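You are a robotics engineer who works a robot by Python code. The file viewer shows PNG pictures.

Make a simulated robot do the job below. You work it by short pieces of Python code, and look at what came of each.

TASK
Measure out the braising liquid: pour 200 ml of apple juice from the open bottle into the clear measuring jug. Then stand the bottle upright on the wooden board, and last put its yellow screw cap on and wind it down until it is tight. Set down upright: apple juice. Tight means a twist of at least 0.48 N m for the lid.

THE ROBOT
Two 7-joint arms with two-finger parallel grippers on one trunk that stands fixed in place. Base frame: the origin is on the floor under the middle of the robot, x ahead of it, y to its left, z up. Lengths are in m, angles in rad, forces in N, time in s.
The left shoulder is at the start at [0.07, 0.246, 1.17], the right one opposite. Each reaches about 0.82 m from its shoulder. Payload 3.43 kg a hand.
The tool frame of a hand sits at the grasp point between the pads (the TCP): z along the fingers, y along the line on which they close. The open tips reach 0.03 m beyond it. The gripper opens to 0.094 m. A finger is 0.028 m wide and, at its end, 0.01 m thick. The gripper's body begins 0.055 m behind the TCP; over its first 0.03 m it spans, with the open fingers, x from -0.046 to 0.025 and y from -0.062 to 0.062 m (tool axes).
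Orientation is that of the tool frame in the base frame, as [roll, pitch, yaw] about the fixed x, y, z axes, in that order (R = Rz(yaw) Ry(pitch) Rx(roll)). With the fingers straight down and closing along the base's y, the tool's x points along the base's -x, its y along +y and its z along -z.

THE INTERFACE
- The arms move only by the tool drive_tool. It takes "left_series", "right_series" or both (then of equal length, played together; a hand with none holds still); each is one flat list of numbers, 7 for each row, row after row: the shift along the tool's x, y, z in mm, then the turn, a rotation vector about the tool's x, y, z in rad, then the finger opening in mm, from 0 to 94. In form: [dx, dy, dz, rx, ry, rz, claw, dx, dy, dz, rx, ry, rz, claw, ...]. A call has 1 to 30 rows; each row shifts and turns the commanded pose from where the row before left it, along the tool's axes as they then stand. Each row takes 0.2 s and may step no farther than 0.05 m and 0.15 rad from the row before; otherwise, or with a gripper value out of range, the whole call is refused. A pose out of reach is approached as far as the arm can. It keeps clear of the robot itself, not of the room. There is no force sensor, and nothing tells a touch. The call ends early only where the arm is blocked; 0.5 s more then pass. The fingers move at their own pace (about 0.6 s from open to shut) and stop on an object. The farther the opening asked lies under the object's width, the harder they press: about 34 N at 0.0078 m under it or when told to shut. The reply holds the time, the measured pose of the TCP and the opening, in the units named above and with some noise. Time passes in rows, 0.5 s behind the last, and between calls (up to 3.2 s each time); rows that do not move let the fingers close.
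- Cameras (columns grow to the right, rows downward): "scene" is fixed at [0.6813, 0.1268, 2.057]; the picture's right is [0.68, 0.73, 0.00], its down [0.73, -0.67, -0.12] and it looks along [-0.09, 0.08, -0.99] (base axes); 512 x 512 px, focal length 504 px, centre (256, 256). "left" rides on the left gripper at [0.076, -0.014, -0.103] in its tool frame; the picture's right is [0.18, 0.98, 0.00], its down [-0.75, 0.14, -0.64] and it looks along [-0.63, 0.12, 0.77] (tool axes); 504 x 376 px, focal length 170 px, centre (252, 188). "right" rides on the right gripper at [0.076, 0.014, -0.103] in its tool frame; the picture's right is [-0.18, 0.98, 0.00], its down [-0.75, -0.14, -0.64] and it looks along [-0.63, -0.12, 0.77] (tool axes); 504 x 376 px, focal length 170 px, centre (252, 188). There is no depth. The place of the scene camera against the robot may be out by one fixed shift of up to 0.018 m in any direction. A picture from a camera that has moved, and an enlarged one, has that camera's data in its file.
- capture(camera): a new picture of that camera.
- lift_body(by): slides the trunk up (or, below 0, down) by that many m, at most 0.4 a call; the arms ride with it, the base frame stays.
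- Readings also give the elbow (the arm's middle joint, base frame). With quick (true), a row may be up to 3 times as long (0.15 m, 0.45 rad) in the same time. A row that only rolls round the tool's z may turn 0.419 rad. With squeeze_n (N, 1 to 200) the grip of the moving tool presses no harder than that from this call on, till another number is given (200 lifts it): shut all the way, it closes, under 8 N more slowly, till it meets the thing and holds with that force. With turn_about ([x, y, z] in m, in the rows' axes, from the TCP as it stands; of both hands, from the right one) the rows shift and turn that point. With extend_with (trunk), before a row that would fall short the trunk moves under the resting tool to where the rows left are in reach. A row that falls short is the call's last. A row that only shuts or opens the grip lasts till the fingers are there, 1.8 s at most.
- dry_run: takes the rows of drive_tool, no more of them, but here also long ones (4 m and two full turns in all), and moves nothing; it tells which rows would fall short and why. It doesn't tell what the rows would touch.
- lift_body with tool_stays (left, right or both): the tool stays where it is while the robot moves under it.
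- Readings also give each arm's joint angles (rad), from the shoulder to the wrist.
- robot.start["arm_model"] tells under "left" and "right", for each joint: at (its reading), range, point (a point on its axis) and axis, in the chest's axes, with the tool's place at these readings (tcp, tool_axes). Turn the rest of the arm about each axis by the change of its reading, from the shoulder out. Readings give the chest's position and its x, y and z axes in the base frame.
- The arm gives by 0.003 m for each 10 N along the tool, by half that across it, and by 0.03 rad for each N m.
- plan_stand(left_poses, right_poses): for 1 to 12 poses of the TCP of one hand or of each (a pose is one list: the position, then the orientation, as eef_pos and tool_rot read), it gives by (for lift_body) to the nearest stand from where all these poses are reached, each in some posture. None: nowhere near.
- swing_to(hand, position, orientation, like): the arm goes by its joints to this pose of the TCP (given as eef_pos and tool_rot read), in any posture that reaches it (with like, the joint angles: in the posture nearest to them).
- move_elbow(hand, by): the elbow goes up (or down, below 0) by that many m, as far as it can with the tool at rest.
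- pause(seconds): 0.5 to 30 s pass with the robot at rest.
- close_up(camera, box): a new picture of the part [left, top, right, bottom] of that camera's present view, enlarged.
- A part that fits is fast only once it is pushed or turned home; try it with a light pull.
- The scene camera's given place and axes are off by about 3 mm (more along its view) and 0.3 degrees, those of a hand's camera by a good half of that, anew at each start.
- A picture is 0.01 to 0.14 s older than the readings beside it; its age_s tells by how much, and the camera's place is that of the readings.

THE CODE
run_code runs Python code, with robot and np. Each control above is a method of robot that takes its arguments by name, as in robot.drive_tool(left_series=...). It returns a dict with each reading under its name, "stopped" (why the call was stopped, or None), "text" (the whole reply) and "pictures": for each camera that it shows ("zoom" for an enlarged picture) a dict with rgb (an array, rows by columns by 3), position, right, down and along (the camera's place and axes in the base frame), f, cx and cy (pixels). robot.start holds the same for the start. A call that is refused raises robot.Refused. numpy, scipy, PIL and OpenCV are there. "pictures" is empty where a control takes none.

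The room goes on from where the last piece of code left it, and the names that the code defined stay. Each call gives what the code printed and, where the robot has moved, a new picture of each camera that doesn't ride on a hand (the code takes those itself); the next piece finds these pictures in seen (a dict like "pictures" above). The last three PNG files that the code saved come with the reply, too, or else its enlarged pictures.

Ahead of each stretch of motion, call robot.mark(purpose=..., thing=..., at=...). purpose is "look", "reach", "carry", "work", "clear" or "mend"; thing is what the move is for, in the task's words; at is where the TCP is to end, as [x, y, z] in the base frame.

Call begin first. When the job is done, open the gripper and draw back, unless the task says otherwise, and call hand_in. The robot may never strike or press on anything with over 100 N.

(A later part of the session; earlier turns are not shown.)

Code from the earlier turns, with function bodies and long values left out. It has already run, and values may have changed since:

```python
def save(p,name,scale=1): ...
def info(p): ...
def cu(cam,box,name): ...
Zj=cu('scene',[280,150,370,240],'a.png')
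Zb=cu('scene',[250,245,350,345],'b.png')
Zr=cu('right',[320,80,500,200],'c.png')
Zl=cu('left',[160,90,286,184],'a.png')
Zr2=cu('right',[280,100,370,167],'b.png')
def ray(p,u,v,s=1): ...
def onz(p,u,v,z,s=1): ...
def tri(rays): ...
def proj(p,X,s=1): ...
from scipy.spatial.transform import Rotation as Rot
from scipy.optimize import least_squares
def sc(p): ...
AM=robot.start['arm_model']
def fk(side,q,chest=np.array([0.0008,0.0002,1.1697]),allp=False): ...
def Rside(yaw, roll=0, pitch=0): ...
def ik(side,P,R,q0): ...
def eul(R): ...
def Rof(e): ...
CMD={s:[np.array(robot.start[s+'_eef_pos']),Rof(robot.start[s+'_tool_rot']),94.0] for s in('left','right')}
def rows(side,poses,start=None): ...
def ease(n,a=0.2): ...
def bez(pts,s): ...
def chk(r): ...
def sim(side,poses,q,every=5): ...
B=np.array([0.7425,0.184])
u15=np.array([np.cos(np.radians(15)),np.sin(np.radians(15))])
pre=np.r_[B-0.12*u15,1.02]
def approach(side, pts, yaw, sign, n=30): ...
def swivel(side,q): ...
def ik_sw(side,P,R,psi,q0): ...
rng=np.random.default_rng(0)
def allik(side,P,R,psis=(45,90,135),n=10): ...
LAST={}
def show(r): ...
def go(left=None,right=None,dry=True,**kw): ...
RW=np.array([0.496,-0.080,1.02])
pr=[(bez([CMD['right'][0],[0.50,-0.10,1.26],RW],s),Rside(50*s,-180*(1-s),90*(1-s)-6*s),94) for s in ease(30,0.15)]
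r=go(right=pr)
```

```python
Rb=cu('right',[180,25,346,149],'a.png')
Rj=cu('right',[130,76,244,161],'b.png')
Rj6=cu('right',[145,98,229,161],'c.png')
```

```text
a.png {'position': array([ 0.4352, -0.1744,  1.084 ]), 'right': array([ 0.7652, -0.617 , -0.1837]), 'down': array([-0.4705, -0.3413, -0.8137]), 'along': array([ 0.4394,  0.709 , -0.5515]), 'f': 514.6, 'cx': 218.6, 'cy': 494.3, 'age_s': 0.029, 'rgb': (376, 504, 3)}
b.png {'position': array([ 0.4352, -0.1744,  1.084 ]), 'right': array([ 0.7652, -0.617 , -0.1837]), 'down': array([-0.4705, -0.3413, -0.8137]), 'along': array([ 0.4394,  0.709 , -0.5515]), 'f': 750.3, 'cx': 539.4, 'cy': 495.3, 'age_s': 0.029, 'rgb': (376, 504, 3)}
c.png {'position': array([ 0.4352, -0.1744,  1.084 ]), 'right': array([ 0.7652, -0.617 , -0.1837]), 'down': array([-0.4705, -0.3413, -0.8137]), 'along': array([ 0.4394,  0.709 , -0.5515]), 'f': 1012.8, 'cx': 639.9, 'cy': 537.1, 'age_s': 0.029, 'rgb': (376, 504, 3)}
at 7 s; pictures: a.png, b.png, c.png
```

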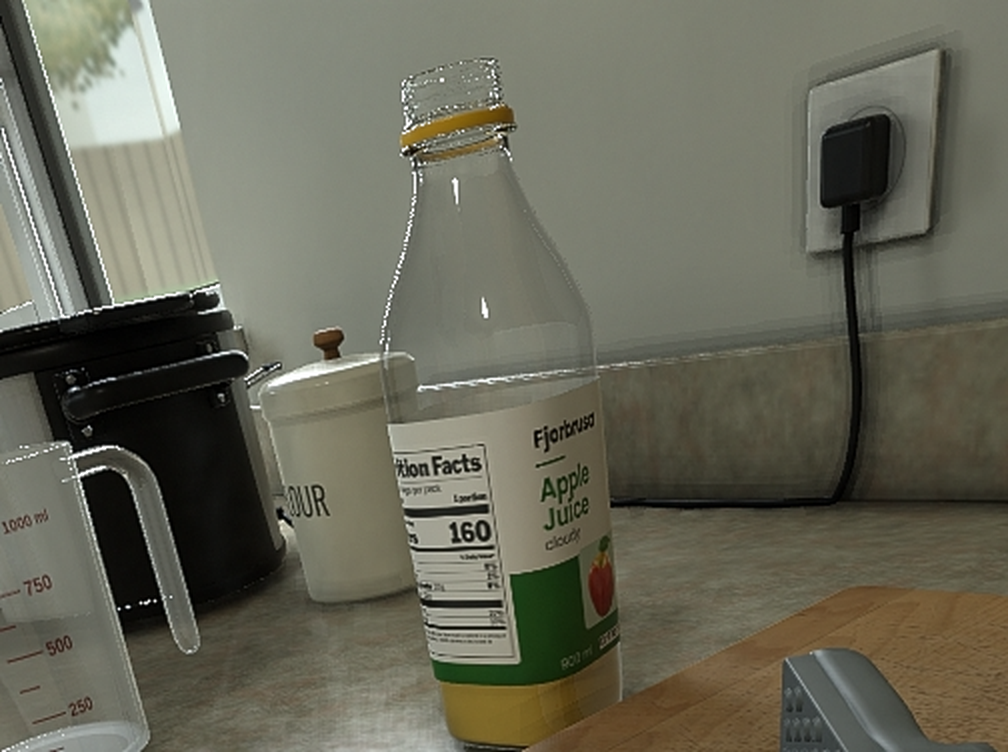

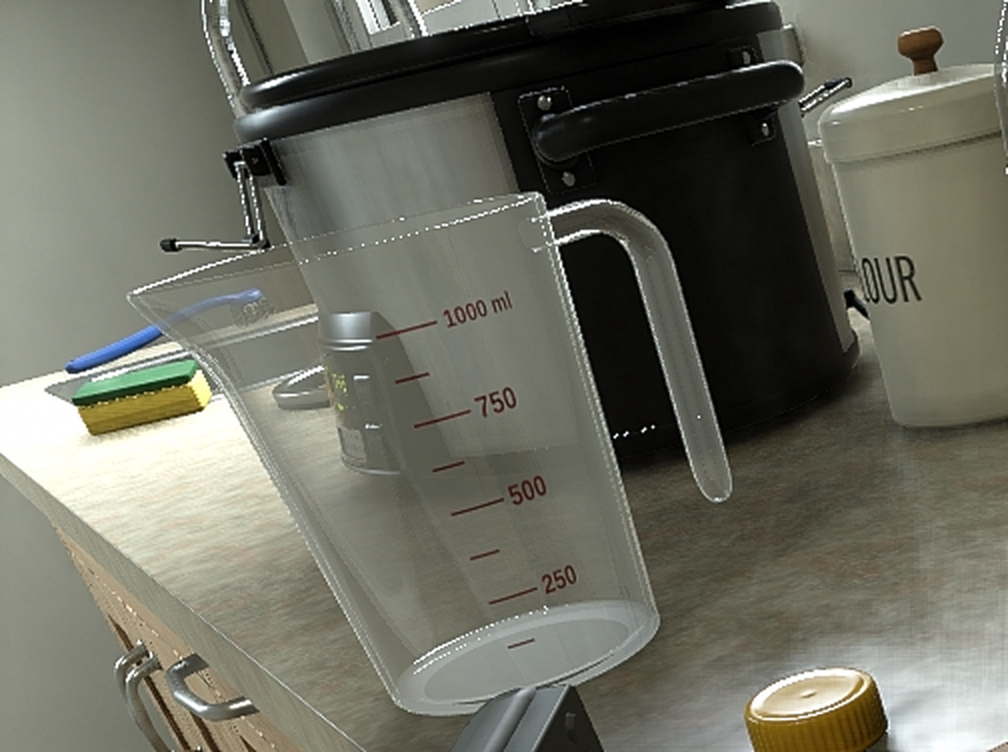

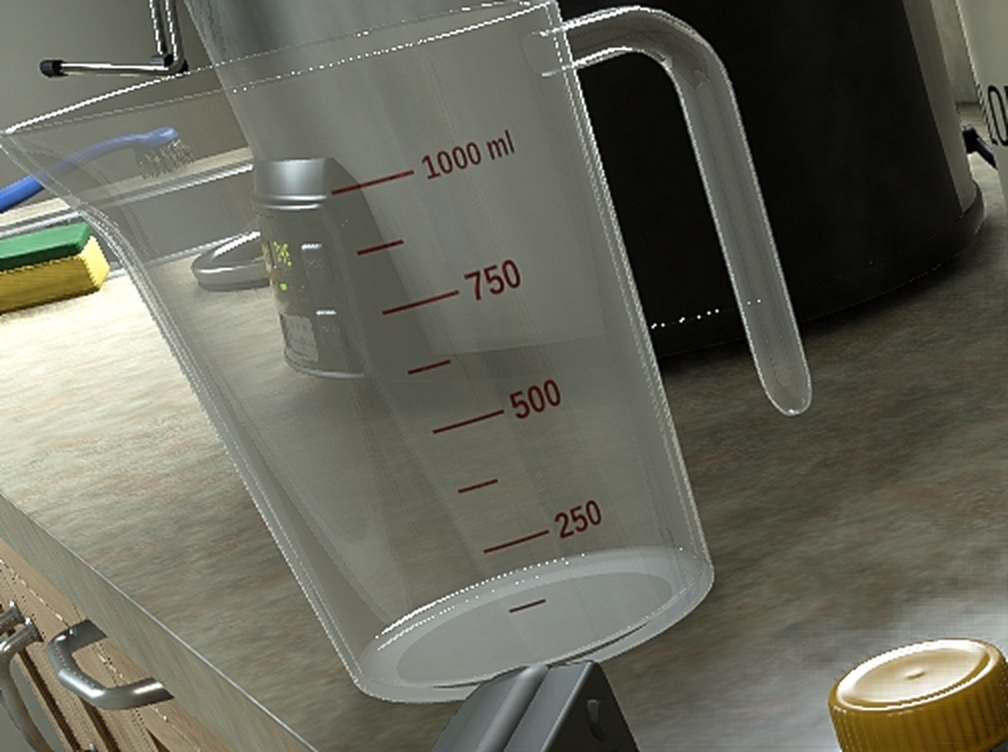

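```python
print('cap',tri([ray(Zl,265,315,2),ray(Zr2,696,421,2),ray(Rj6,917,674,2)]))
print('mouth',tri([ray(Rb,450,71,2),ray(sc(Zb),572,750,2)]))
print('ring',tri([ray(Rb,458,130,2),ray(sc(Zb),567,748,2)]))
print('spout',tri([ray(Zl,724,281,2),ray(Zr,868,173,2),ray(Rj,128,294,2)]))
def vsect(p,u,v,c,s=2):
    # point of the ray nearest to the vertical axis through c: (signed radius, z)
    o,d=ray(p,u,v,s); t=((np.array(c)-o[:2])@d[:2])/(d[:2]@d[:2]); X=o+t*d
    n=np.array([d[1],-d[0]])/np.linalg.norm(d[:2]); return round((X[:2]-c)@n,4),round(X[2],4)
Bc=np.array([0.7427,0.184])
for l,r_ in [((402,84),(498,58)),((401,148),(515,121)),((412,175),(511,158)),((408,228),(542,220)),((392,290),(575,280)),((383,345),(592,325)),((389,423),(599,379)),((415,560),(612,540)),((440,683),(622,660)),((452,735),(622,695))]:
    print(vsect(Rb,*l,Bc),vsect(Rb,*r_,Bc))
Jc=np.array([0.583,0.397])
for l,r_ in [((362,688),(714,575)),((230,425),(655,345)),((120,250),(575,70))]:
    print('jug',vsect(Rj6,*l,Jc),vsect(Rj6,*r_,Jc))
marks={1000:((373,182),(547,335)),875:((380,247),(532,314)),750:((421,303),(503,312)),625:((429,367),(491,292)),500:((468,421),(467,287)),375:((478,486),(452,271)),250:((516,541),(430,267)),125:((527,606),(412,249))}
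for k,(a,b) in marks.items(): print(k,tri([ray(Rj6,*a,2),ray(Zr,*b,2)]))
# scene rim and floor circles
def circ(P):
    P=np.array(P)[:,:2]; s=least_squares(lambda c:np.linalg.norm(P-c[:2],axis=1)-c[2],[*P.mean(0),0.05]); return s.x,np.abs(s.fun).max()
print('rim',circ([onz(sc(Zj),u,v,1.067,2) for u,v in [(530,104),(690,152),(805,265),(856,430),(820,585),(640,742),(520,761),(360,722),(240,610)]]))
print('rimL',circ([onz(Zl,u,v,1.067,2) for u,v in [(520,470),(560,570),(620,616),(740,628),(830,574),(871,480)]]))
print('floor',circ([onz(sc(Zj),u,v,0.914,2) for u,v in [(420,376),(540,408),(625,490),(658,600),(632,720),(300,410),(215,490)]]))
```

```text
cap (array([0.6103, 0.22  , 0.9249]), [array([ 0.    ,  0.0002, -0.0001]), array([ 0.0006, -0.0005,  0.0001]), array([-0.0006,  0.0003, -0.    ])])
mouth (array([0.744 , 0.1841, 1.1451]), [array([-0.0004,  0.0004, -0.    ]), array([ 0.0004, -0.0004,  0.    ])])
ring (array([0.7444, 0.1847, 1.1292]), [array([-0.0006,  0.0005, -0.    ]), array([ 0.0006, -0.0005,  0.    ])])
spout (array([0.5134, 0.3971, 1.0605]), [array([-0.0004,  0.0023, -0.    ]), array([ 0.0007, -0.0025, -0.0025]), array([-0.0003,  0.0002,  0.0025])])
(np.float64(-0.0155), np.float64(1.1447)) (np.float64(0.0183), np.float64(1.1451))
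(np.float64(-0.0193), np.float64(1.1279)) (np.float64(0.0216), np.float64(1.1276))
(np.float64(-0.017), np.float64(1.1197)) (np.float64(0.0188), np.float64(1.1178))
(np.float64(-0.0214), np.float64(1.1049)) (np.float64(0.0274), np.float64(1.0981))
(np.float64(-0.0312), np.float64(1.0875)) (np.float64(0.0372), np.float64(1.0779))
(np.float64(-0.0383), np.float64(1.0708)) (np.float64(0.042), np.float64(1.0626))
(np.float64(-0.0415), np.float64(1.0444)) (np.float64(0.0429), np.float64(1.0444))
(np.float64(-0.0414), np.float64(0.9917)) (np.float64(0.0426), np.float64(0.9847))
(np.float64(-0.0405), np.float64(0.9374)) (np.float64(0.0425), np.float64(0.9334))
(np.float64(-0.0395), np.float64(0.912)) (np.float64(0.0412), np.float64(0.9173))
jug (np.float64(-0.0482), np.float64(0.9117)) (np.float64(0.0513), np.float64(0.912))
jug (np.float64(-0.0499), np.float64(0.9844)) (np.float64(0.0569), np.float64(0.975))
jug (np.float64(-0.0554), np.float64(1.0283)) (np.float64(0.0606), np.float64(1.0416))
1000 (array([0.5731, 0.342 , 1.0335]), [array([-0.0004,  0.0001, -0.0001]), array([ 0.0004, -0.0001,  0.0001])])
875 (array([0.5694, 0.3436, 1.0204]), [array([-0.0004,  0.0001, -0.0001]), array([ 0.0004, -0.0001,  0.0001])])
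750 (array([0.5732, 0.3425, 1.007 ]), [array([-0.0002,  0.    , -0.0001]), array([ 0.0002, -0.    ,  0.0001])])
625 (array([0.57  , 0.3456, 0.993 ]), [array([-0.0002,  0.    , -0.0001]), array([ 0.0002, -0.    ,  0.0001])])
500 (array([0.5733, 0.3456, 0.9787]), [array([-0.0006,  0.0001, -0.0002]), array([ 0.0006, -0.0001,  0.0002])])
375 (array([0.5708, 0.3479, 0.9636]), [array([ 0., -0.,  0.]), array([-0.,  0., -0.])])
250 (array([0.5745, 0.349 , 0.948 ]), [array([-0.0001,  0.    , -0.    ]), array([ 0.0001, -0.    ,  0.    ])])
125 (array([0.5709, 0.3491, 0.9321]), [array([-0.,  0., -0.]), array([ 0., -0.,  0.])])
rim (array([0.5867, 0.3982, 0.0595]), np.float64(0.00030438126459395726))
rimL (array([0.5799, 0.3972, 0.0579]), np.float64(0.0006160543045813371))
floor (array([0.5854, 0.4012, 0.0482]), np.float64(0.0004100075907704781))
at 7 s; pictures: none, as the robot has not moved
```

```python
B=np.array([0.7435,0.184]); ZG=1.015
pre=np.r_[B-0.115*u15,ZG+0.005]
qpre,e=ik_sw('left',pre,Rside(15),np.radians(112),np.array([1.0,0.62,1.8,1.84,-1.0,1.67,1.07])); print(qpre,e)
q0=np.array(LAST['left_joint angles'])
for s in np.linspace(0,1,11):
    P,R,pts=fk('left',q0+(qpre-q0)*s,allp=True); print(round(s,1),P.round(3),R[:,2].round(2),'wrist',pts[5].round(2),'elb',pts[3].round(2))
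# tool-space alternatives, with the later poses appended
tail=[(np.r_[B,ZG],Rside(15),94),(np.r_[0.66,0.2,1.09],Rside(12,-30),94),(np.r_[0.61,0.26,1.11],Rside(10,-100),94),(np.r_[0.62,0.18,1.09],Rside(0,0),94),(np.r_[0.605,0.05,1.035],Rside(-40),94)]
for sg in (1,-1):
  for via in ([[0.55,0.46,1.25],[0.50,0.22,1.12]],[[0.5,0.42,1.2],[0.5,0.15,1.12]]):
    pl=approach('left',[CMD['left'][0],*via,pre],15,sg,n=24)
    print(sg,via,robot.dry_run(left_series=rows('left',pl+tail))['text'][:330])
```

```text
[ 0.9296  0.6277  1.869   1.823  -1.0045  1.6416  1.054 ] 4.736608392612965e-12
0.0 [0.444 0.386 1.374] [ 0.  0. -1.] wrist [0.44 0.39 1.56] elb [0.16 0.25 1.45]
0.1 [0.534 0.328 1.253] [-0.02 -0.1  -0.99] wrist [0.54 0.35 1.44] elb [0.21 0.27 1.42]
0.2 [0.586 0.257 1.13 ] [-0.   -0.21 -0.98] wrist [0.59 0.3  1.32] elb [0.26 0.28 1.39]
0.3 [0.606 0.176 1.023] [ 0.05 -0.33 -0.94] wrist [0.6  0.24 1.2 ] elb [0.3  0.29 1.35]
0.4 [0.605 0.09  0.949] [ 0.14 -0.49 -0.86] wrist [0.58 0.18 1.11] elb [0.33 0.3  1.3 ]
0.5 [0.597 0.012 0.916] [ 0.27 -0.63 -0.72] wrist [0.55 0.13 1.05] elb [0.34 0.32 1.25]
0.6 [ 0.596 -0.044  0.921] [ 0.45 -0.72 -0.52] wrist [0.51 0.09 1.02] elb [0.35 0.33 1.2 ]
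0.7 [ 0.608 -0.06   0.952] [ 0.66 -0.69 -0.3 ] wrist [0.48 0.07 1.01] elb [0.34 0.34 1.15]
0.8 [ 0.628 -0.028  0.99 ] [ 0.87 -0.49 -0.1 ] wrist [0.46 0.06 1.01] elb [0.33 0.36 1.1 ]
0.9 [0.641 0.05  1.016] [ 0.99 -0.14  0.01] wrist [0.45 0.08 1.01] elb [0.31 0.38 1.06]
1.0 [0.632 0.154 1.02 ] [0.97 0.26 0.  ] wrist [0.45 0.11 1.02] elb [0.28 0.39 1.03]
1 [[0.55, 0.46, 1.25], [0.5, 0.22, 1.12]] left hand would fall short: row 9, 10, 11, 12, 13, 14, 15, 16, 17, 18, 19, 20, 21, 22, 23, 24, 25, 26, 27, 28, 29 (row 9: the arm would meet the robot's body; short by 0.006 m and 0.052 rad; another posture of the arm reaches the last pose; with extend_with the robot looks for a place from which the rows are in reach)
1 [[0.5, 0.42, 1.2], [0.5, 0.15, 1.12]] left hand would fall short: row 7, 8, 9, 10, 11, 12, 13, 14, 15, 16, 17, 18, 19, 20, 21, 22, 23, 24, 25, 26, 27, 28, 29 (row 7: the arm would meet the robot's body; short by 0.02 m and 0.157 rad; another posture of the arm reaches the last pose; with extend_with the robot looks for a place from which the rows are in reach)
-1 [[0.55, 0.46, 1.25], [0.5, 0.22, 1.12]] left hand would fall short: row 9, 10, 11, 12, 13, 14, 15, 16, 17, 18, 19, 20, 21, 22, 23, 24, 25, 26, 27, 28, 29 (row 9: the arm would meet the robot's body; short by 0.007 m and 0.052 rad; another posture of the arm reaches the last pose; with extend_with the robot looks for a place from which the rows are in reach)
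-1 [[0.5, 0.42, 1.2], [0.5, 0.15, 1.12]] left hand would fall short: row 7, 8, 9, 10, 11, 12, 13, 14, 15, 16, 17, 18, 19, 20, 21, 22, 23, 24, 25, 26, 27, 28, 29 (row 7: the arm would meet the robot's body; short by 0.02 m and 0.14 rad; another posture of the arm reaches the last pose; with extend_with the robot looks for a place from which the rows are in reach)
at 7 s; pictures: scene
```

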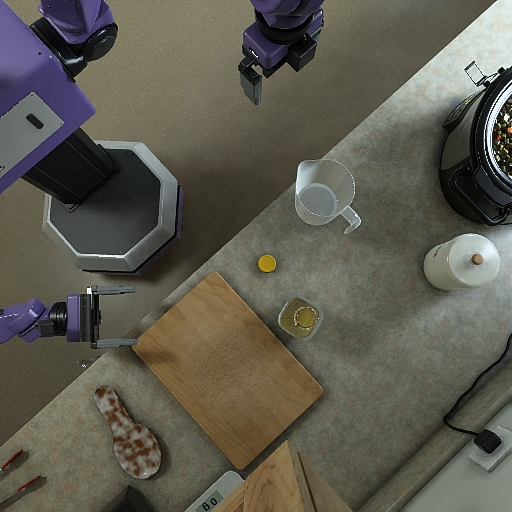

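```python
W0=CMD['left'][0]+np.array([0,0,0.19]); W1=pre-0.19*Rside(15)[:,2]
def wpath(via,sg,n=24,pw=1.0,yb=0):
    out=[]
    for s in ease(n,0.12):
        a=s**pw
        R=Rside(15*a+yb*np.sin(np.pi*a),sg*180*(1-s),90*(1-a))
        out.append((bez([W0,*via,W1],s)+0.19*R[:,2],R,94))
    return out
for via in ([[0.52,0.50,1.33],[0.42,0.32,1.08]],[[0.48,0.52,1.28],[0.36,0.34,1.05]],[[0.56,0.42,1.33],[0.42,0.28,1.10]]):
  for sg in (1,-1):
    pl=wpath(via,sg)
    print(sg,via,chk(rows('left',pl)),robot.dry_run(left_series=rows('left',pl+tail))['text'][:260])
  print(np.array([p[0] for p in pl[1::3]]).round(3).tolist())
```

```text
1 [[0.52, 0.5, 1.33], [0.42, 0.32, 1.08]] (24, np.float64(38.3), np.float64(0.177)) every row is in reach
-1 [[0.52, 0.5, 1.33], [0.42, 0.32, 1.08]] (24, np.float64(38.3), np.float64(0.165)) left hand would fall short: row 20, 21, 22, 23, 24, 25, 26, 28, 29 (row 20: the arm would meet the robot's body; short by 0.005 m and 0.035 rad; another posture of the arm reaches the last pose; with extend_with the robot looks for a place from which the rows 
[[0.459, 0.396, 1.35], [0.518, 0.422, 1.261], [0.561, 0.422, 1.179], [0.59, 0.399, 1.111], [0.608, 0.356, 1.06], [0.618, 0.296, 1.027], [0.625, 0.224, 1.014], [0.632, 0.159, 1.019]]
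1 [[0.48, 0.52, 1.28], [0.36, 0.34, 1.05]] (24, np.float64(41.1), np.float64(0.177)) every row is in reach
-1 [[0.48, 0.52, 1.28], [0.36, 0.34, 1.05]] (24, np.float64(41.1), np.float64(0.165)) left hand would fall short: row 20, 21, 22, 23, 24, 25, 26, 28, 29 (row 20: the arm would meet the robot's body; short by 0.005 m and 0.035 rad; another posture of the arm reaches the last pose; with extend_with the robot looks for a place from which the rows 
[[0.456, 0.398, 1.345], [0.5, 0.43, 1.242], [0.532, 0.435, 1.151], [0.554, 0.414, 1.081], [0.57, 0.37, 1.032], [0.586, 0.308, 1.006], [0.607, 0.23, 1.004], [0.63, 0.16, 1.018]]
1 [[0.56, 0.42, 1.33], [0.42, 0.28, 1.1]] (24, np.float64(39.0), np.float64(0.177)) every row is in reach
-1 [[0.56, 0.42, 1.33], [0.42, 0.28, 1.1]] (24, np.float64(39.0), np.float64(0.165)) left hand would fall short: row 20, 21, 22, 23, 24, 25, 26, 28, 29 (row 20: the arm would meet the robot's body; short by 0.009 m and 0.07 rad; another posture of the arm reaches the last pose; with extend_with the robot looks for a place from which the rows a
[[0.463, 0.389, 1.35], [0.532, 0.391, 1.263], [0.579, 0.379, 1.183], [0.606, 0.353, 1.118], [0.62, 0.315, 1.068], [0.624, 0.267, 1.035], [0.627, 0.209, 1.019], [0.632, 0.158, 1.02]]
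at 7 s; pictures: scene
```

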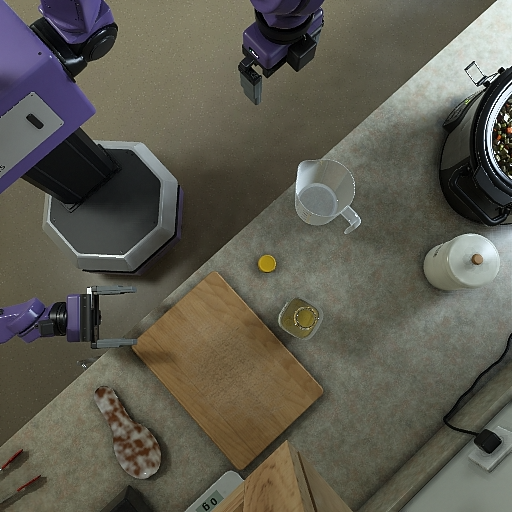

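```python
def gpts(g=94):
    h=g/2000; P=[]
    for z in np.linspace(-0.055,0.03,5):
        for x in(-0.014,0.014):
            for y in(h,h+0.016,-h,-h-0.016): P.append([x,y,z])
    for z in(-0.055,-0.085,-0.13):
        for x in(-0.046,0.03):
            for y in(-0.064,0,0.064): P.append([x,y,z])
    for z in(-0.085,-0.13):
        for y in(-0.04,0.03): P.append([0.105,y,z])
    for z in(-0.16,-0.19,-0.23):
        for a in np.arange(0,6.28,0.785): P.append([0.055*np.cos(a),0.055*np.sin(a),z])
    return np.array(P)
def dcyl(X,c,r,zt):
    dr=np.linalg.norm(X[:,:2]-c,axis=1)-r; dz=X[:,2]-zt
    return np.where((dr>0)&(dz>0),np.hypot(dr,dz),np.maximum(dr,dz)).min()
Jc=np.array([0.5835,0.3975])
def clear(pl,bottle=None):
    Xr=gpts()@CMD['right'][1].T+CMD['right'][0]; o=[]
    for P,R,g in pl:
        X=gpts(g)@R.T+P
        o.append([min(dcyl(X,Jc,0.06,1.066),dcyl(X,Jc+[-0.05,0],0.025,1.066),dcyl(X,Jc+[0.08,0],0.025,1.066)),dcyl(X,B if bottle is None else bottle,0.043,1.146),X[:,2].min()-0.91,np.linalg.norm(X[:,None]-Xr[None],axis=2).min()])
    return np.array(o).min(0).round(3)
for via in ([[0.58,0.40,1.36],[0.45,0.16,1.20]],[[0.56,0.42,1.36],[0.43,0.14,1.22]],[[0.58,0.44,1.38],[0.45,0.12,1.22]],[[0.60,0.38,1.38],[0.45,0.14,1.22]]):
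    pl=wpath(via,1)
    print(via,clear(wpath(via,1,60)),chk(rows('left',wpath(via,1,30))),robot.dry_run(left_series=rows('left',pl+tail))['text'][:200])
    print(np.array([p[0] for p in pl[1::3]]).round(3).tolist())
```

```text
[[0.58, 0.4, 1.36], [0.45, 0.16, 1.2]] [0.037 0.035 0.055 0.068] (30, np.float64(29.9), np.float64(0.142)) every row is in reach
[[0.465, 0.387, 1.353], [0.541, 0.376, 1.28], [0.594, 0.346, 1.217], [0.625, 0.304, 1.164], [0.638, 0.258, 1.12], [0.64, 0.212, 1.083], [0.636, 0.175, 1.049], [0.633, 0.155, 1.022]]
[[0.56, 0.42, 1.36], [0.43, 0.14, 1.22]] [0.042 0.046 0.055 0.068] (30, np.float64(28.3), np.float64(0.142)) every row is in reach
[[0.463, 0.388, 1.353], [0.532, 0.381, 1.282], [0.581, 0.351, 1.22], [0.61, 0.306, 1.171], [0.624, 0.255, 1.129], [0.628, 0.207, 1.091], [0.63, 0.17, 1.054], [0.632, 0.155, 1.022]]
[[0.58, 0.44, 1.38], [0.45, 0.12, 1.22]] [0.049 0.036 0.055 0.068] (30, np.float64(28.6), np.float64(0.142)) every row is in reach
[[0.465, 0.39, 1.355], [0.541, 0.387, 1.289], [0.594, 0.356, 1.229], [0.625, 0.307, 1.179], [0.638, 0.252, 1.135], [0.64, 0.201, 1.094], [0.636, 0.165, 1.055], [0.633, 0.154, 1.022]]
[[0.6, 0.38, 1.38], [0.45, 0.14, 1.22]] [0.059 0.033 0.055 0.068] (30, np.float64(30.0), np.float64(0.142)) every row is in reach
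[[0.467, 0.385, 1.355], [0.548, 0.367, 1.289], [0.603, 0.333, 1.229], [0.633, 0.289, 1.179], [0.644, 0.243, 1.135], [0.643, 0.201, 1.094], [0.637, 0.169, 1.055], [0.633, 0.155, 1.022]]
at 7 s; pictures: scene
```

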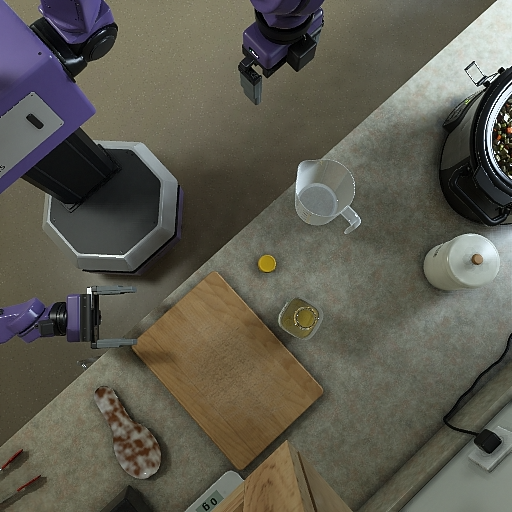

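```python
via=[[0.58,0.40,1.38],[0.43,0.14,1.23]]
pl=wpath(via,1,30); print(clear(wpath(via,1,60)),chk(rows('left',pl)),robot.dry_run(left_series=rows('left',wpath(via,1,24)+tail))['text'][:100])
robot.mark(purpose='reach',thing='apple juice bottle',at=[B[0],B[1],ZG])
r=go(left=pl)
if r:
    L1=robot.capture(camera='left')['pictures']['left']; save(L1,'a.png',2); print(info(L1))
    S1=cu('scene',[200,230,340,370],'b.png')
```

```text
[0.056 0.044 0.055 0.068] (30, np.float64(28.4), np.float64(0.142)) every row is in reach
t 13.2 stopped None
left [0.6328 0.1539 1.0195] dP(mm) [ 0.4 -0.3 -0.5] dR(tool) [-0.0004 -0.0001  0.0002] gap 0.0941 q [ 2.17 -0.04  0.37  1.82  0.    1.65  2.22] elb [0.33 0.22 1.31]
right [ 0.4954 -0.0798  1.0191] dP(mm) [-0.6  0.2 -0.9] dR(tool) [ 0.001  -0.0039 -0.0007] gap 0.0942 q [ 0.74  1.1   1.92  2.16 -1.6   0.33  2.49] elb [ 0.18 -0.49  1.06]
chest [-0.0001, 0.0009, 1.1707]
{'position': array([0.5299, 0.1416, 1.0963]), 'right': array([ 0.2555, -0.9496,  0.1813]), 'down': array([-0.5839, -0.301 , -0.754 ]), 'along': array([ 0.7707,  0.0867, -0.6314]), 'f': 169.7, 'cx': 252.0, 'cy': 188.0, 'age_s': 0.03, 'rgb': (376, 504, 3)}
b.png {'position': array([0.6813, 0.1268, 2.057 ]), 'right': array([0.6786, 0.7345, 0.    ]), 'down': array([ 0.7292, -0.6737, -0.1204]), 'along': array([-0.0884,  0.0817, -0.9927]), 'f': 1843.2, 'cx': 204.8, 'cy': 95.1, 'age_s': 0.044, 'rgb': (512, 512, 3)}
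at 13 s; pictures: scene, a.png, b.png
```

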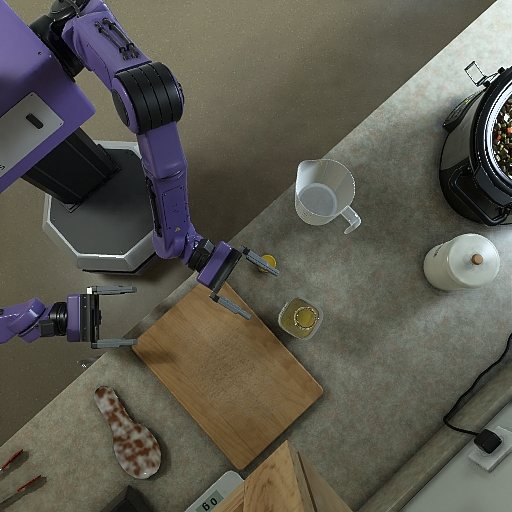

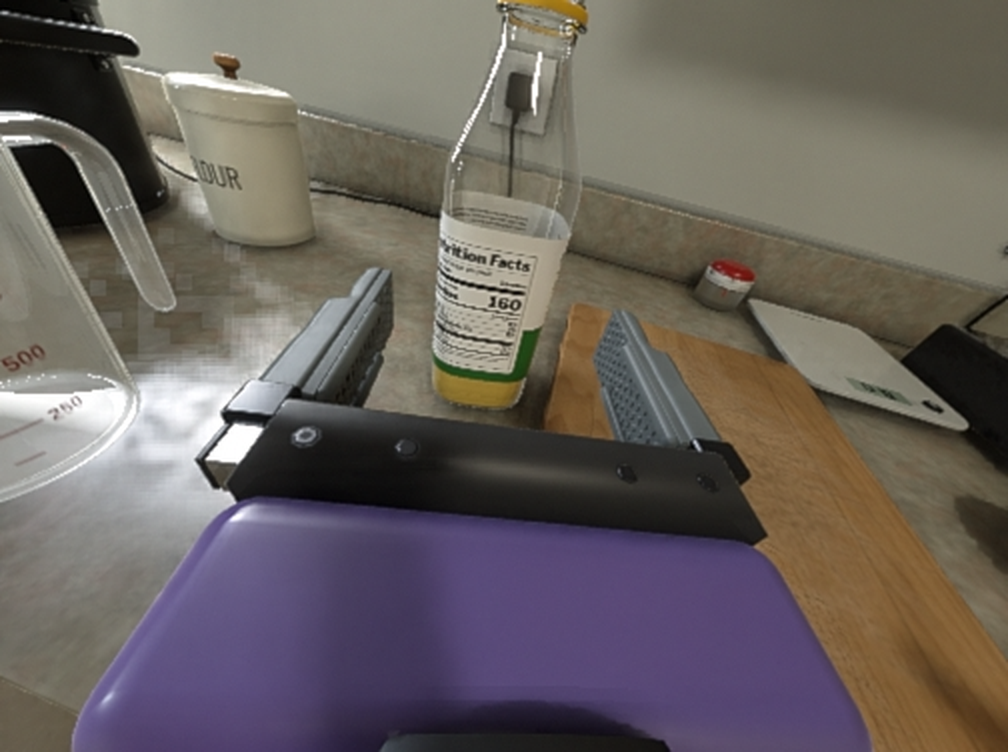

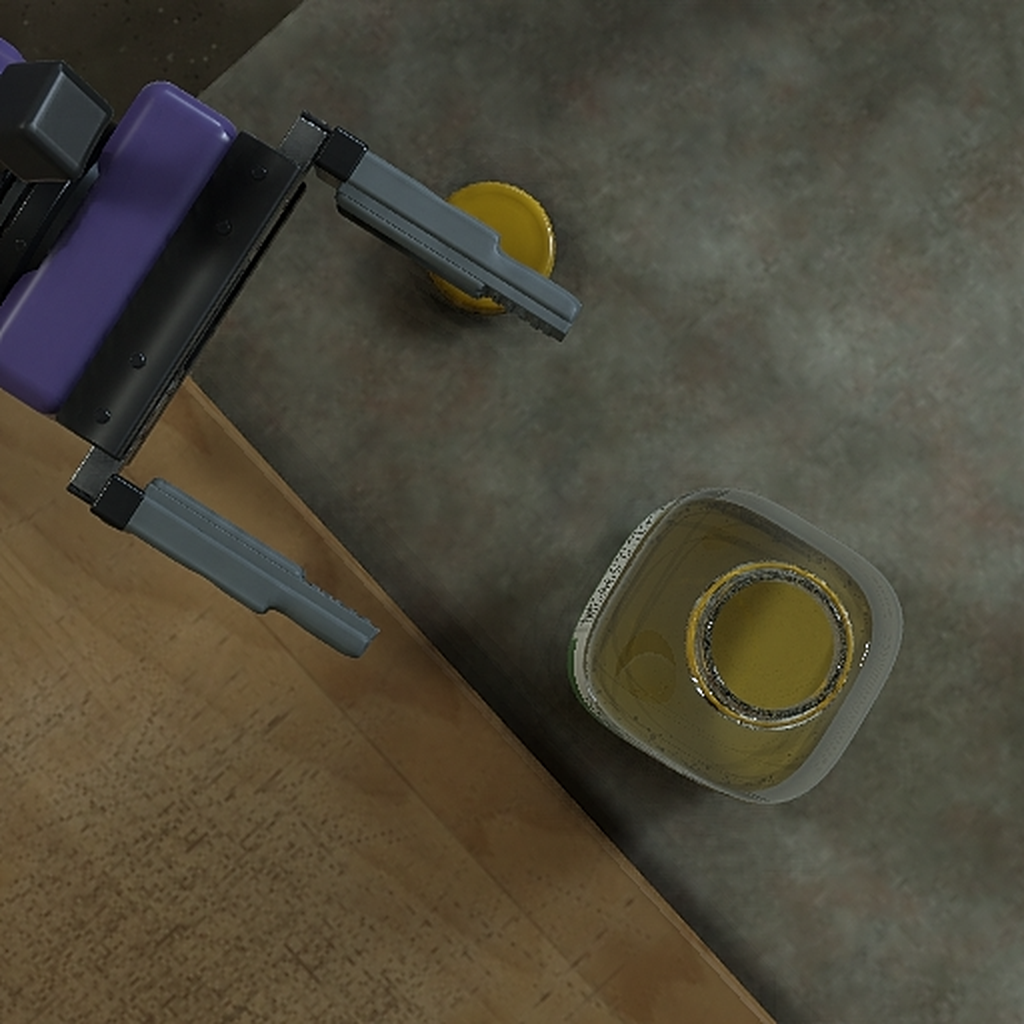

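```python
R2=robot.capture(camera='right')['pictures']['right']; save(R2,'a.png',2)
S2=cu('scene',[130,170,290,330],'b.png')
L1z=cu('left',[130,0,400,210],'c.png')
def ax6(side,q):
    m=AM[side]; R=np.eye(3)
    for i in range(5):
        a=np.array(m['axis'][i]); a/=np.linalg.norm(a); R=R@Rot.from_rotvec(a*(q[i]-m['at'][i])).as_matrix()
    return R@np.array(m['axis'][5])
print('now',np.degrees(swivel('left',LAST['left_joint angles'])),ax6('left',LAST['left_joint angles']),ax6('right',LAST['right_joint angles']))
for nm,P,R in [('grasp',np.r_[B,ZG],Rside(15)),('pour',[0.61,0.26,1.10],Rside(10,-92)),('pour0',[0.585,0.26,1.10],Rside(0,-92)),('pour20',[0.63,0.26,1.10],Rside(20,-92)),('board',[0.605,0.05,1.035],Rside(-40))]:
    q=qpre.copy()
    for psi in(130,110,90,60,20):
        q[6]=min(q[6],2.9); q,e=ik_sw('left',np.array(P),R,np.radians(psi),q+(np.r_[0,0,0,0,0,0,1.4] if psi==130 and 'pour' in nm else 0)); print(nm,psi,q.round(2),round(e,3),ax6('left',q).round(2),fk('left',q,allp=True)[2][3].round(2))
```

```text
b.png {'position': array([0.6813, 0.1268, 2.057 ]), 'right': array([0.6786, 0.7345, 0.    ]), 'down': array([ 0.7292, -0.6737, -0.1204]), 'along': array([-0.0884,  0.0817, -0.9927]), 'f': 1612.8, 'cx': 403.2, 'cy': 275.2, 'age_s': 0.044, 'rgb': (512, 512, 3)}
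c.png {'position': array([0.5299, 0.1416, 1.0963]), 'right': array([ 0.2555, -0.9496,  0.1813]), 'down': array([-0.5839, -0.301 , -0.754 ]), 'along': array([ 0.7707,  0.0867, -0.6314]), 'f': 303.9, 'cx': 228.7, 'cy': 336.6, 'age_s': 0.03, 'rgb': (376, 504, 3)}
now 17.29862467985007 [-0.3473 -0.6355  0.6896] [ 0.8807 -0.0195 -0.4733]
grasp 130 [ 0.83  0.38  2.24  1.35 -0.96  1.12  1.12] 0.0 [-0.58  0.23  0.78] [0.29 0.33 1.  ]
grasp 110 [ 1.05  0.48  1.88  1.35 -0.83  1.25  1.28] 0.0 [-0.55  0.11  0.83] [0.31 0.36 1.04]
grasp 90 [ 1.32  0.51  1.5   1.35 -0.67  1.35  1.46] 0.0 [-0.51 -0.03  0.86] [0.33 0.36 1.1 ]
grasp 60 [ 1.68  0.39  0.94  1.35 -0.39  1.4   1.76] 0.0 [-0.44 -0.29  0.85] [0.35 0.33 1.18]
grasp 20 [1.96 0.02 0.35 1.35 0.04 1.3  2.23] 0.0 [-0.35 -0.64  0.68] [0.35 0.24 1.25]
pour 130 [ 0.49  0.78  2.57  2.11 -0.73  1.28  2.39] 0.057 [-0.62  0.5   0.61] [0.2  0.44 0.99]
pour 110 [ 0.77  1.01  2.24  2.12 -0.66  1.32  2.63] 0.0 [-0.57  0.36  0.74] [0.2  0.48 1.06]
pour 90 [ 1.4   1.11  1.55  2.12 -0.61  1.41  2.9 ] 0.0 [-0.53  0.15  0.83] [0.22 0.49 1.14]
pour 60 [ 2.06  0.9   0.84  2.1  -0.45  1.62  3.  ] 0.202 [-0.47 -0.09  0.88] [0.25 0.46 1.25]
pour 20 [ 2.25  0.46  0.5   2.02 -0.39  1.96  3.  ] 0.597 [-0.48 -0.41  0.78] [0.29 0.36 1.32]
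pour0 130 [ 0.44  0.9   2.57  2.2  -0.68  1.22  2.49] 0.2 [-0.58  0.48  0.66] [0.18 0.46 1.01]
pour0 110 [ 0.52  1.11  2.48  2.22 -0.52  1.04  2.68] 0.0 [-0.5   0.41  0.76] [0.16 0.5  1.06]
pour0 90 [ 1.33  1.27  1.61  2.22 -0.56  1.13  3.  ] 0.005 [-0.5   0.15  0.85] [0.18 0.51 1.14]
pour0 60 [ 2.18  1.04  0.75  2.23 -0.4   1.4   3.  ] 0.276 [-0.42 -0.06  0.9 ] [0.22 0.49 1.25]
pour0 20 [ 2.26  0.52  0.42  2.14 -0.67  2.06  3.  ] 0.665 [-0.59 -0.37  0.72] [0.29 0.38 1.31]
pour20 130 [ 0.6   0.68  2.49  1.99 -0.88  1.45  2.34] 0.0 [-0.69  0.43  0.58] [0.22 0.41 0.99]
pour20 110 [ 0.92  0.89  2.09  1.99 -0.79  1.58  2.55] 0.0 [-0.64  0.31  0.7 ] [0.24 0.45 1.06]
pour20 90 [ 1.43  0.96  1.53  1.99 -0.67  1.67  2.79] 0.0 [-0.58  0.14  0.8 ] [0.26 0.47 1.14]
pour20 60 [ 2.    0.77  0.88  1.97 -0.44  1.79  3.  ] 0.125 [-0.49 -0.13  0.86] [0.28 0.43 1.25]
pour20 20 [ 2.21  0.37  0.54  1.87 -0.21  1.98  3.  ] 0.524 [-0.42 -0.43  0.8 ] [0.31 0.34 1.31]
board 130 [0.56 0.62 2.38 1.88 0.28 0.32 0.38] 0.0 [0.13 0.94 0.32] [0.22 0.4  0.97]
board 110 [ 0.88  0.8   1.98  1.88 -0.44  0.32  1.38] 0.0 [-0.28  0.45  0.85] [0.25 0.43 1.04]
board 90 [ 1.32  0.84  1.48  1.88 -0.88  0.49  1.99] 0.0 [-0.61  0.05  0.79] [0.28 0.44 1.11]
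board 60 [ 1.87  0.66  0.82  1.88 -1.06  0.83  2.41] 0.0 [-0.8  -0.17  0.58] [0.31 0.41 1.22]
board 20 [ 2.21  0.15  0.3   1.88 -1.03  1.27  2.75] 0.0 [-0.9  -0.29  0.33] [0.32 0.28 1.32]
at 13 s; pictures: a.png, b.png, c.png
```

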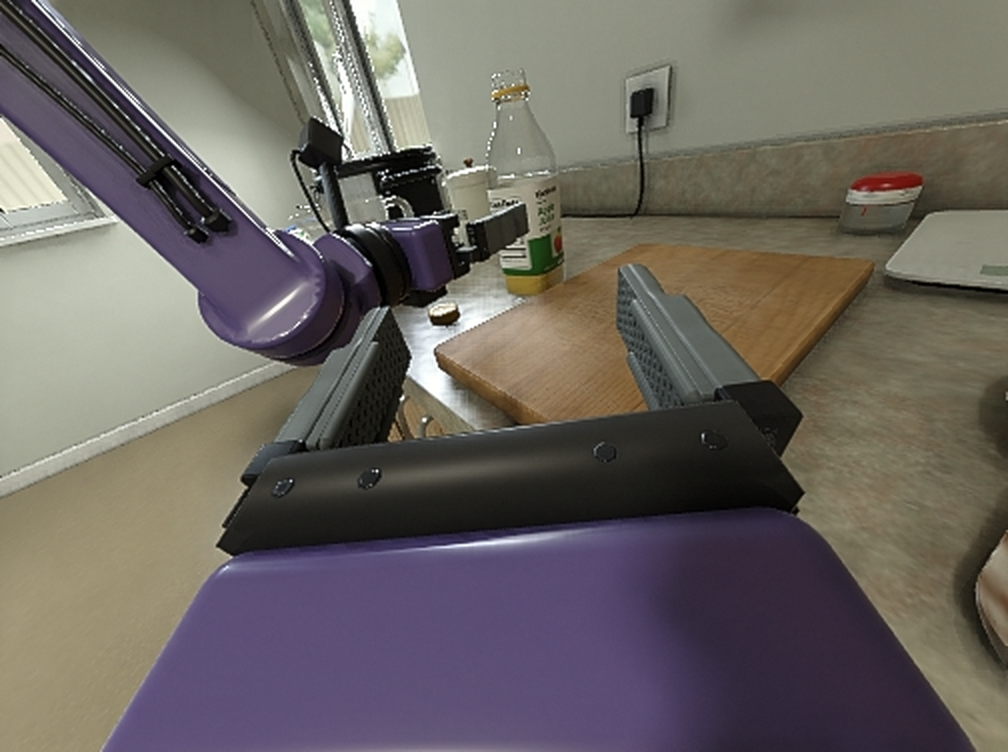

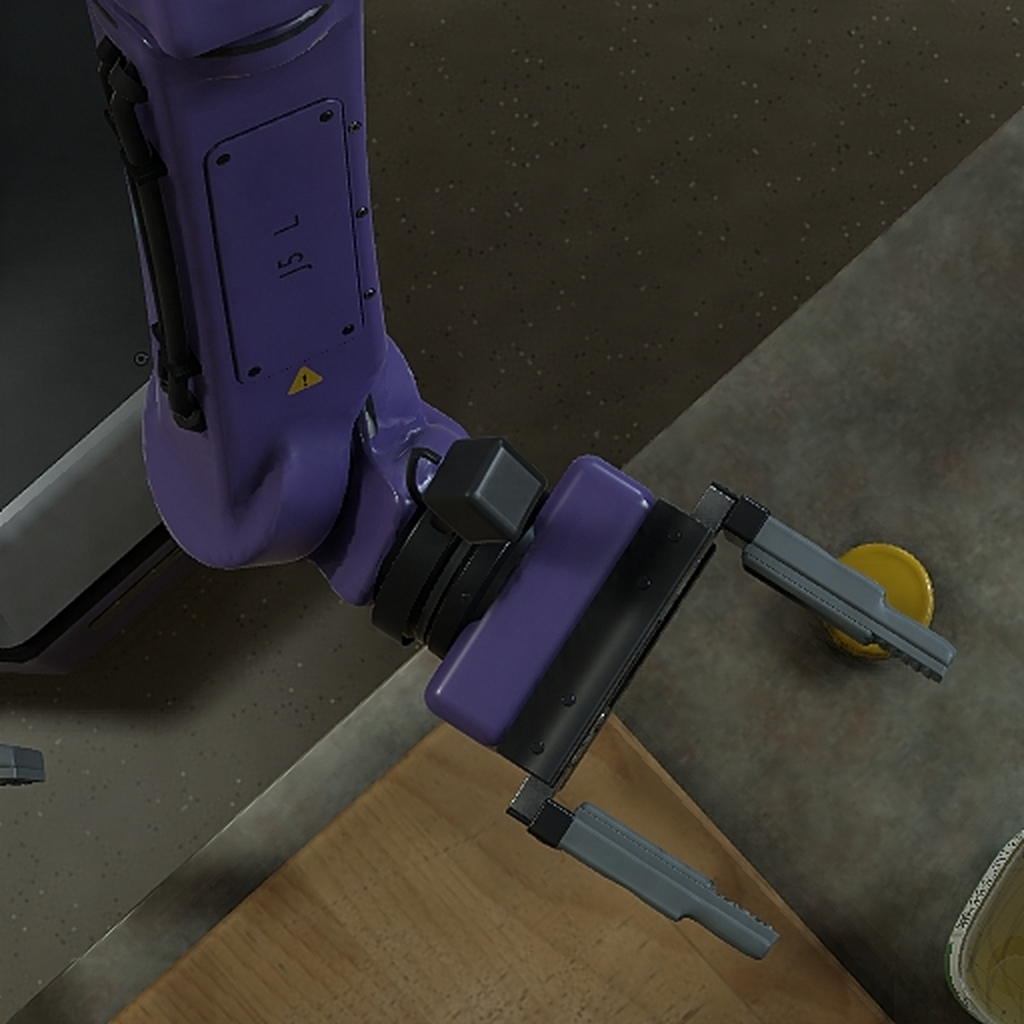

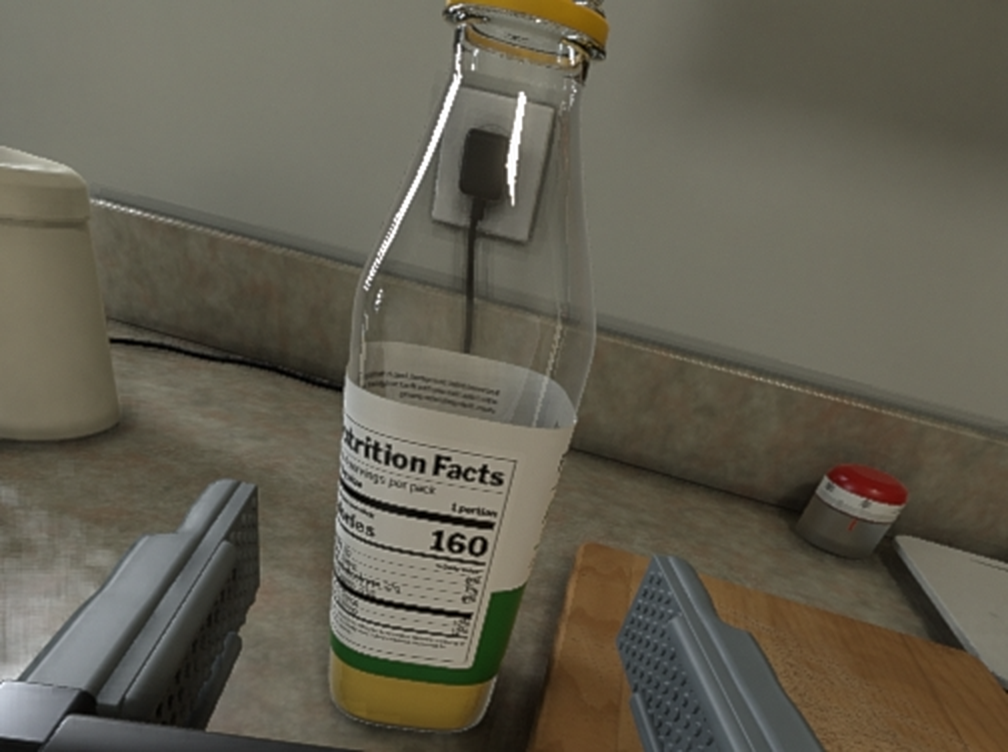

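```python
for l,r_ in [((444,12),(607,52)),((454,60),(587,85)),((345,382),(577,422)),((331,640),(510,640)),((331,700),(492,705))]:
    print(vsect(L1z,*l,B),vsect(L1z,*r_,B))
# finger tips as seen by scene vs. kinematics
Pm=np.array(LAST['left_eef_pos']);Rm=Rof(LAST['left_tool_rot'])
print('tips mid (scene, shifted)',(onz(sc(S1),562,338,1.028,2)+onz(sc(S1),378,632,1.028,2))/2,'kin',Pm+Rm[:,2]*0.03)
robot.mark(purpose='reach',thing='apple juice bottle',at=[B[0],B[1],ZG])
r=robot.move_elbow(hand='left',by=-0.28); show(r); print(r['text'][:400]); print(np.degrees(swivel('left',LAST['left_joint angles'])))
```

```text
(np.float64(-0.0229), np.float64(1.1236)) (np.float64(0.0183), np.float64(1.124))
(np.float64(-0.019), np.float64(1.116)) (np.float64(0.0153), np.float64(1.1175))
(np.float64(-0.0409), np.float64(1.0363)) (np.float64(0.0375), np.float64(1.0389))
(np.float64(-0.0402), np.float64(0.9299)) (np.float64(0.037), np.float64(0.9468))
(np.float64(-0.0384), np.float64(0.8937)) (np.float64(0.0376), np.float64(0.9086))
tips mid (scene, shifted) [0.6618 0.1612 1.028 ] kin [0.6618 0.1617 1.0195]
t 15.6 stopped None
left [0.6325 0.1544 1.0195] dP(mm) [ 0.1  0.2 -0.5] dR(tool) [ 0.0058 -0.0028  0.0051] gap 0.0941 q [ 0.97  0.64  1.83  1.82 -0.99  1.66  1.07] elb [0.28 0.4  1.03]
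right [ 0.4955 -0.0799  1.019 ] dP(mm) [-0.5  0.1 -1. ] dR(tool) [ 0.002  -0.0039 -0.0005] gap 0.0942 q [ 0.73  1.1   1.92  2.16 -1.61  0.33  2.49] elb [ 0.18 -0.49  1.06]
chest [0.0003, -0.0005, 1.1718]
time_s: 15.6
left_eef_pos: [0.6325, 0.1544, 1.0195]
left_tool_rot: [-2.077, -1.565, -0.797]
left_finger_gap: 0.0941
left_joint angles: [0.969, 0.637, 1.827, 1.82, -0.988, 1.66, 1.068]
left_elbow: [0.2805, 0.397, 1.0335]
right_eef_pos: [0.4955, -0.0799, 1.019]
right_tool_rot: [0.007, -1.47, -2.274]
right_finger_gap: 0.0942
right_joint angles: [0.73, 1.103, 1.925, 2.159, -1.611, 0.33, 2.491]
right_e
109.77018479069457
at 16 s; pictures: scene
```

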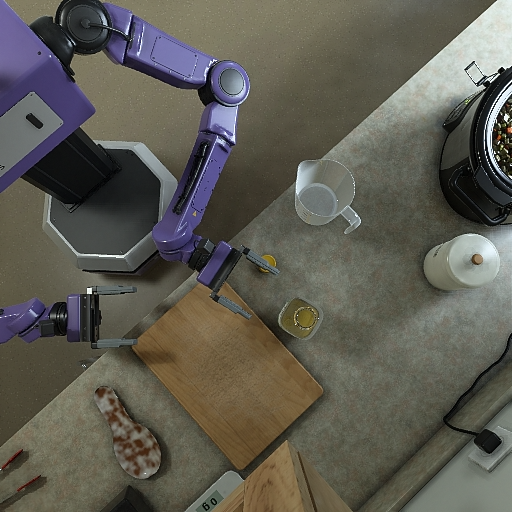

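```python
B=np.array([0.7432,0.185])
G=np.r_[B,ZG]; P0=CMD['left'][0].copy()
pl=[(P0+(G-P0)*s,Rside(15),94) for s in ease(8,0.35)]+[(G,Rside(15),94),(G,Rside(15),0)]
robot.mark(purpose='reach',thing='apple juice bottle',at=list(G))
r=go(left=pl,squeeze_n=40)
L2=robot.capture(camera='left')['pictures']['left']; save(L2,'a.png',2)
S3=cu('scene',[250,265,350,365],'b.png')
Rb2=cu('right',[180,25,346,149],'c.png')
```

```text
t 18.4 stopped None
left [0.7423 0.1855 1.0161] dP(mm) [-0.9  0.5  1.1] dR(tool) [ 0.0018 -0.0003  0.0018] gap 0.0779 q [ 1.07  0.49  1.86  1.35 -0.82  1.26  1.28] elb [0.31 0.36 1.05]
right [ 0.4954 -0.0798  1.0191] dP(mm) [-0.6  0.2 -0.9] dR(tool) [-0.001  -0.0049 -0.0007] gap 0.0942 q [ 0.73  1.1   1.93  2.16 -1.6   0.33  2.48] elb [ 0.18 -0.49  1.06]
chest [0.0005, 0.0001, 1.1707]
b.png {'position': array([0.6813, 0.1268, 2.057 ]), 'right': array([0.6786, 0.7345, 0.    ]), 'down': array([ 0.7292, -0.6737, -0.1204]), 'along': array([-0.0884,  0.0817, -0.9927]), 'f': 2580.4, 'cx': 30.7, 'cy': -46.1, 'age_s': 0.021, 'rgb': (512, 512, 3)}
c.png {'position': array([ 0.4354, -0.1739,  1.0841]), 'right': array([ 0.7652, -0.6172, -0.1831]), 'down': array([-0.4702, -0.3416, -0.8137]), 'along': array([ 0.4397,  0.7087, -0.5517]), 'f': 514.6, 'cx': 218.6, 'cy': 494.3, 'age_s': 0.037, 'rgb': (376, 504, 3)}
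at 18 s; pictures: scene, a.png, b.png, c.png
```

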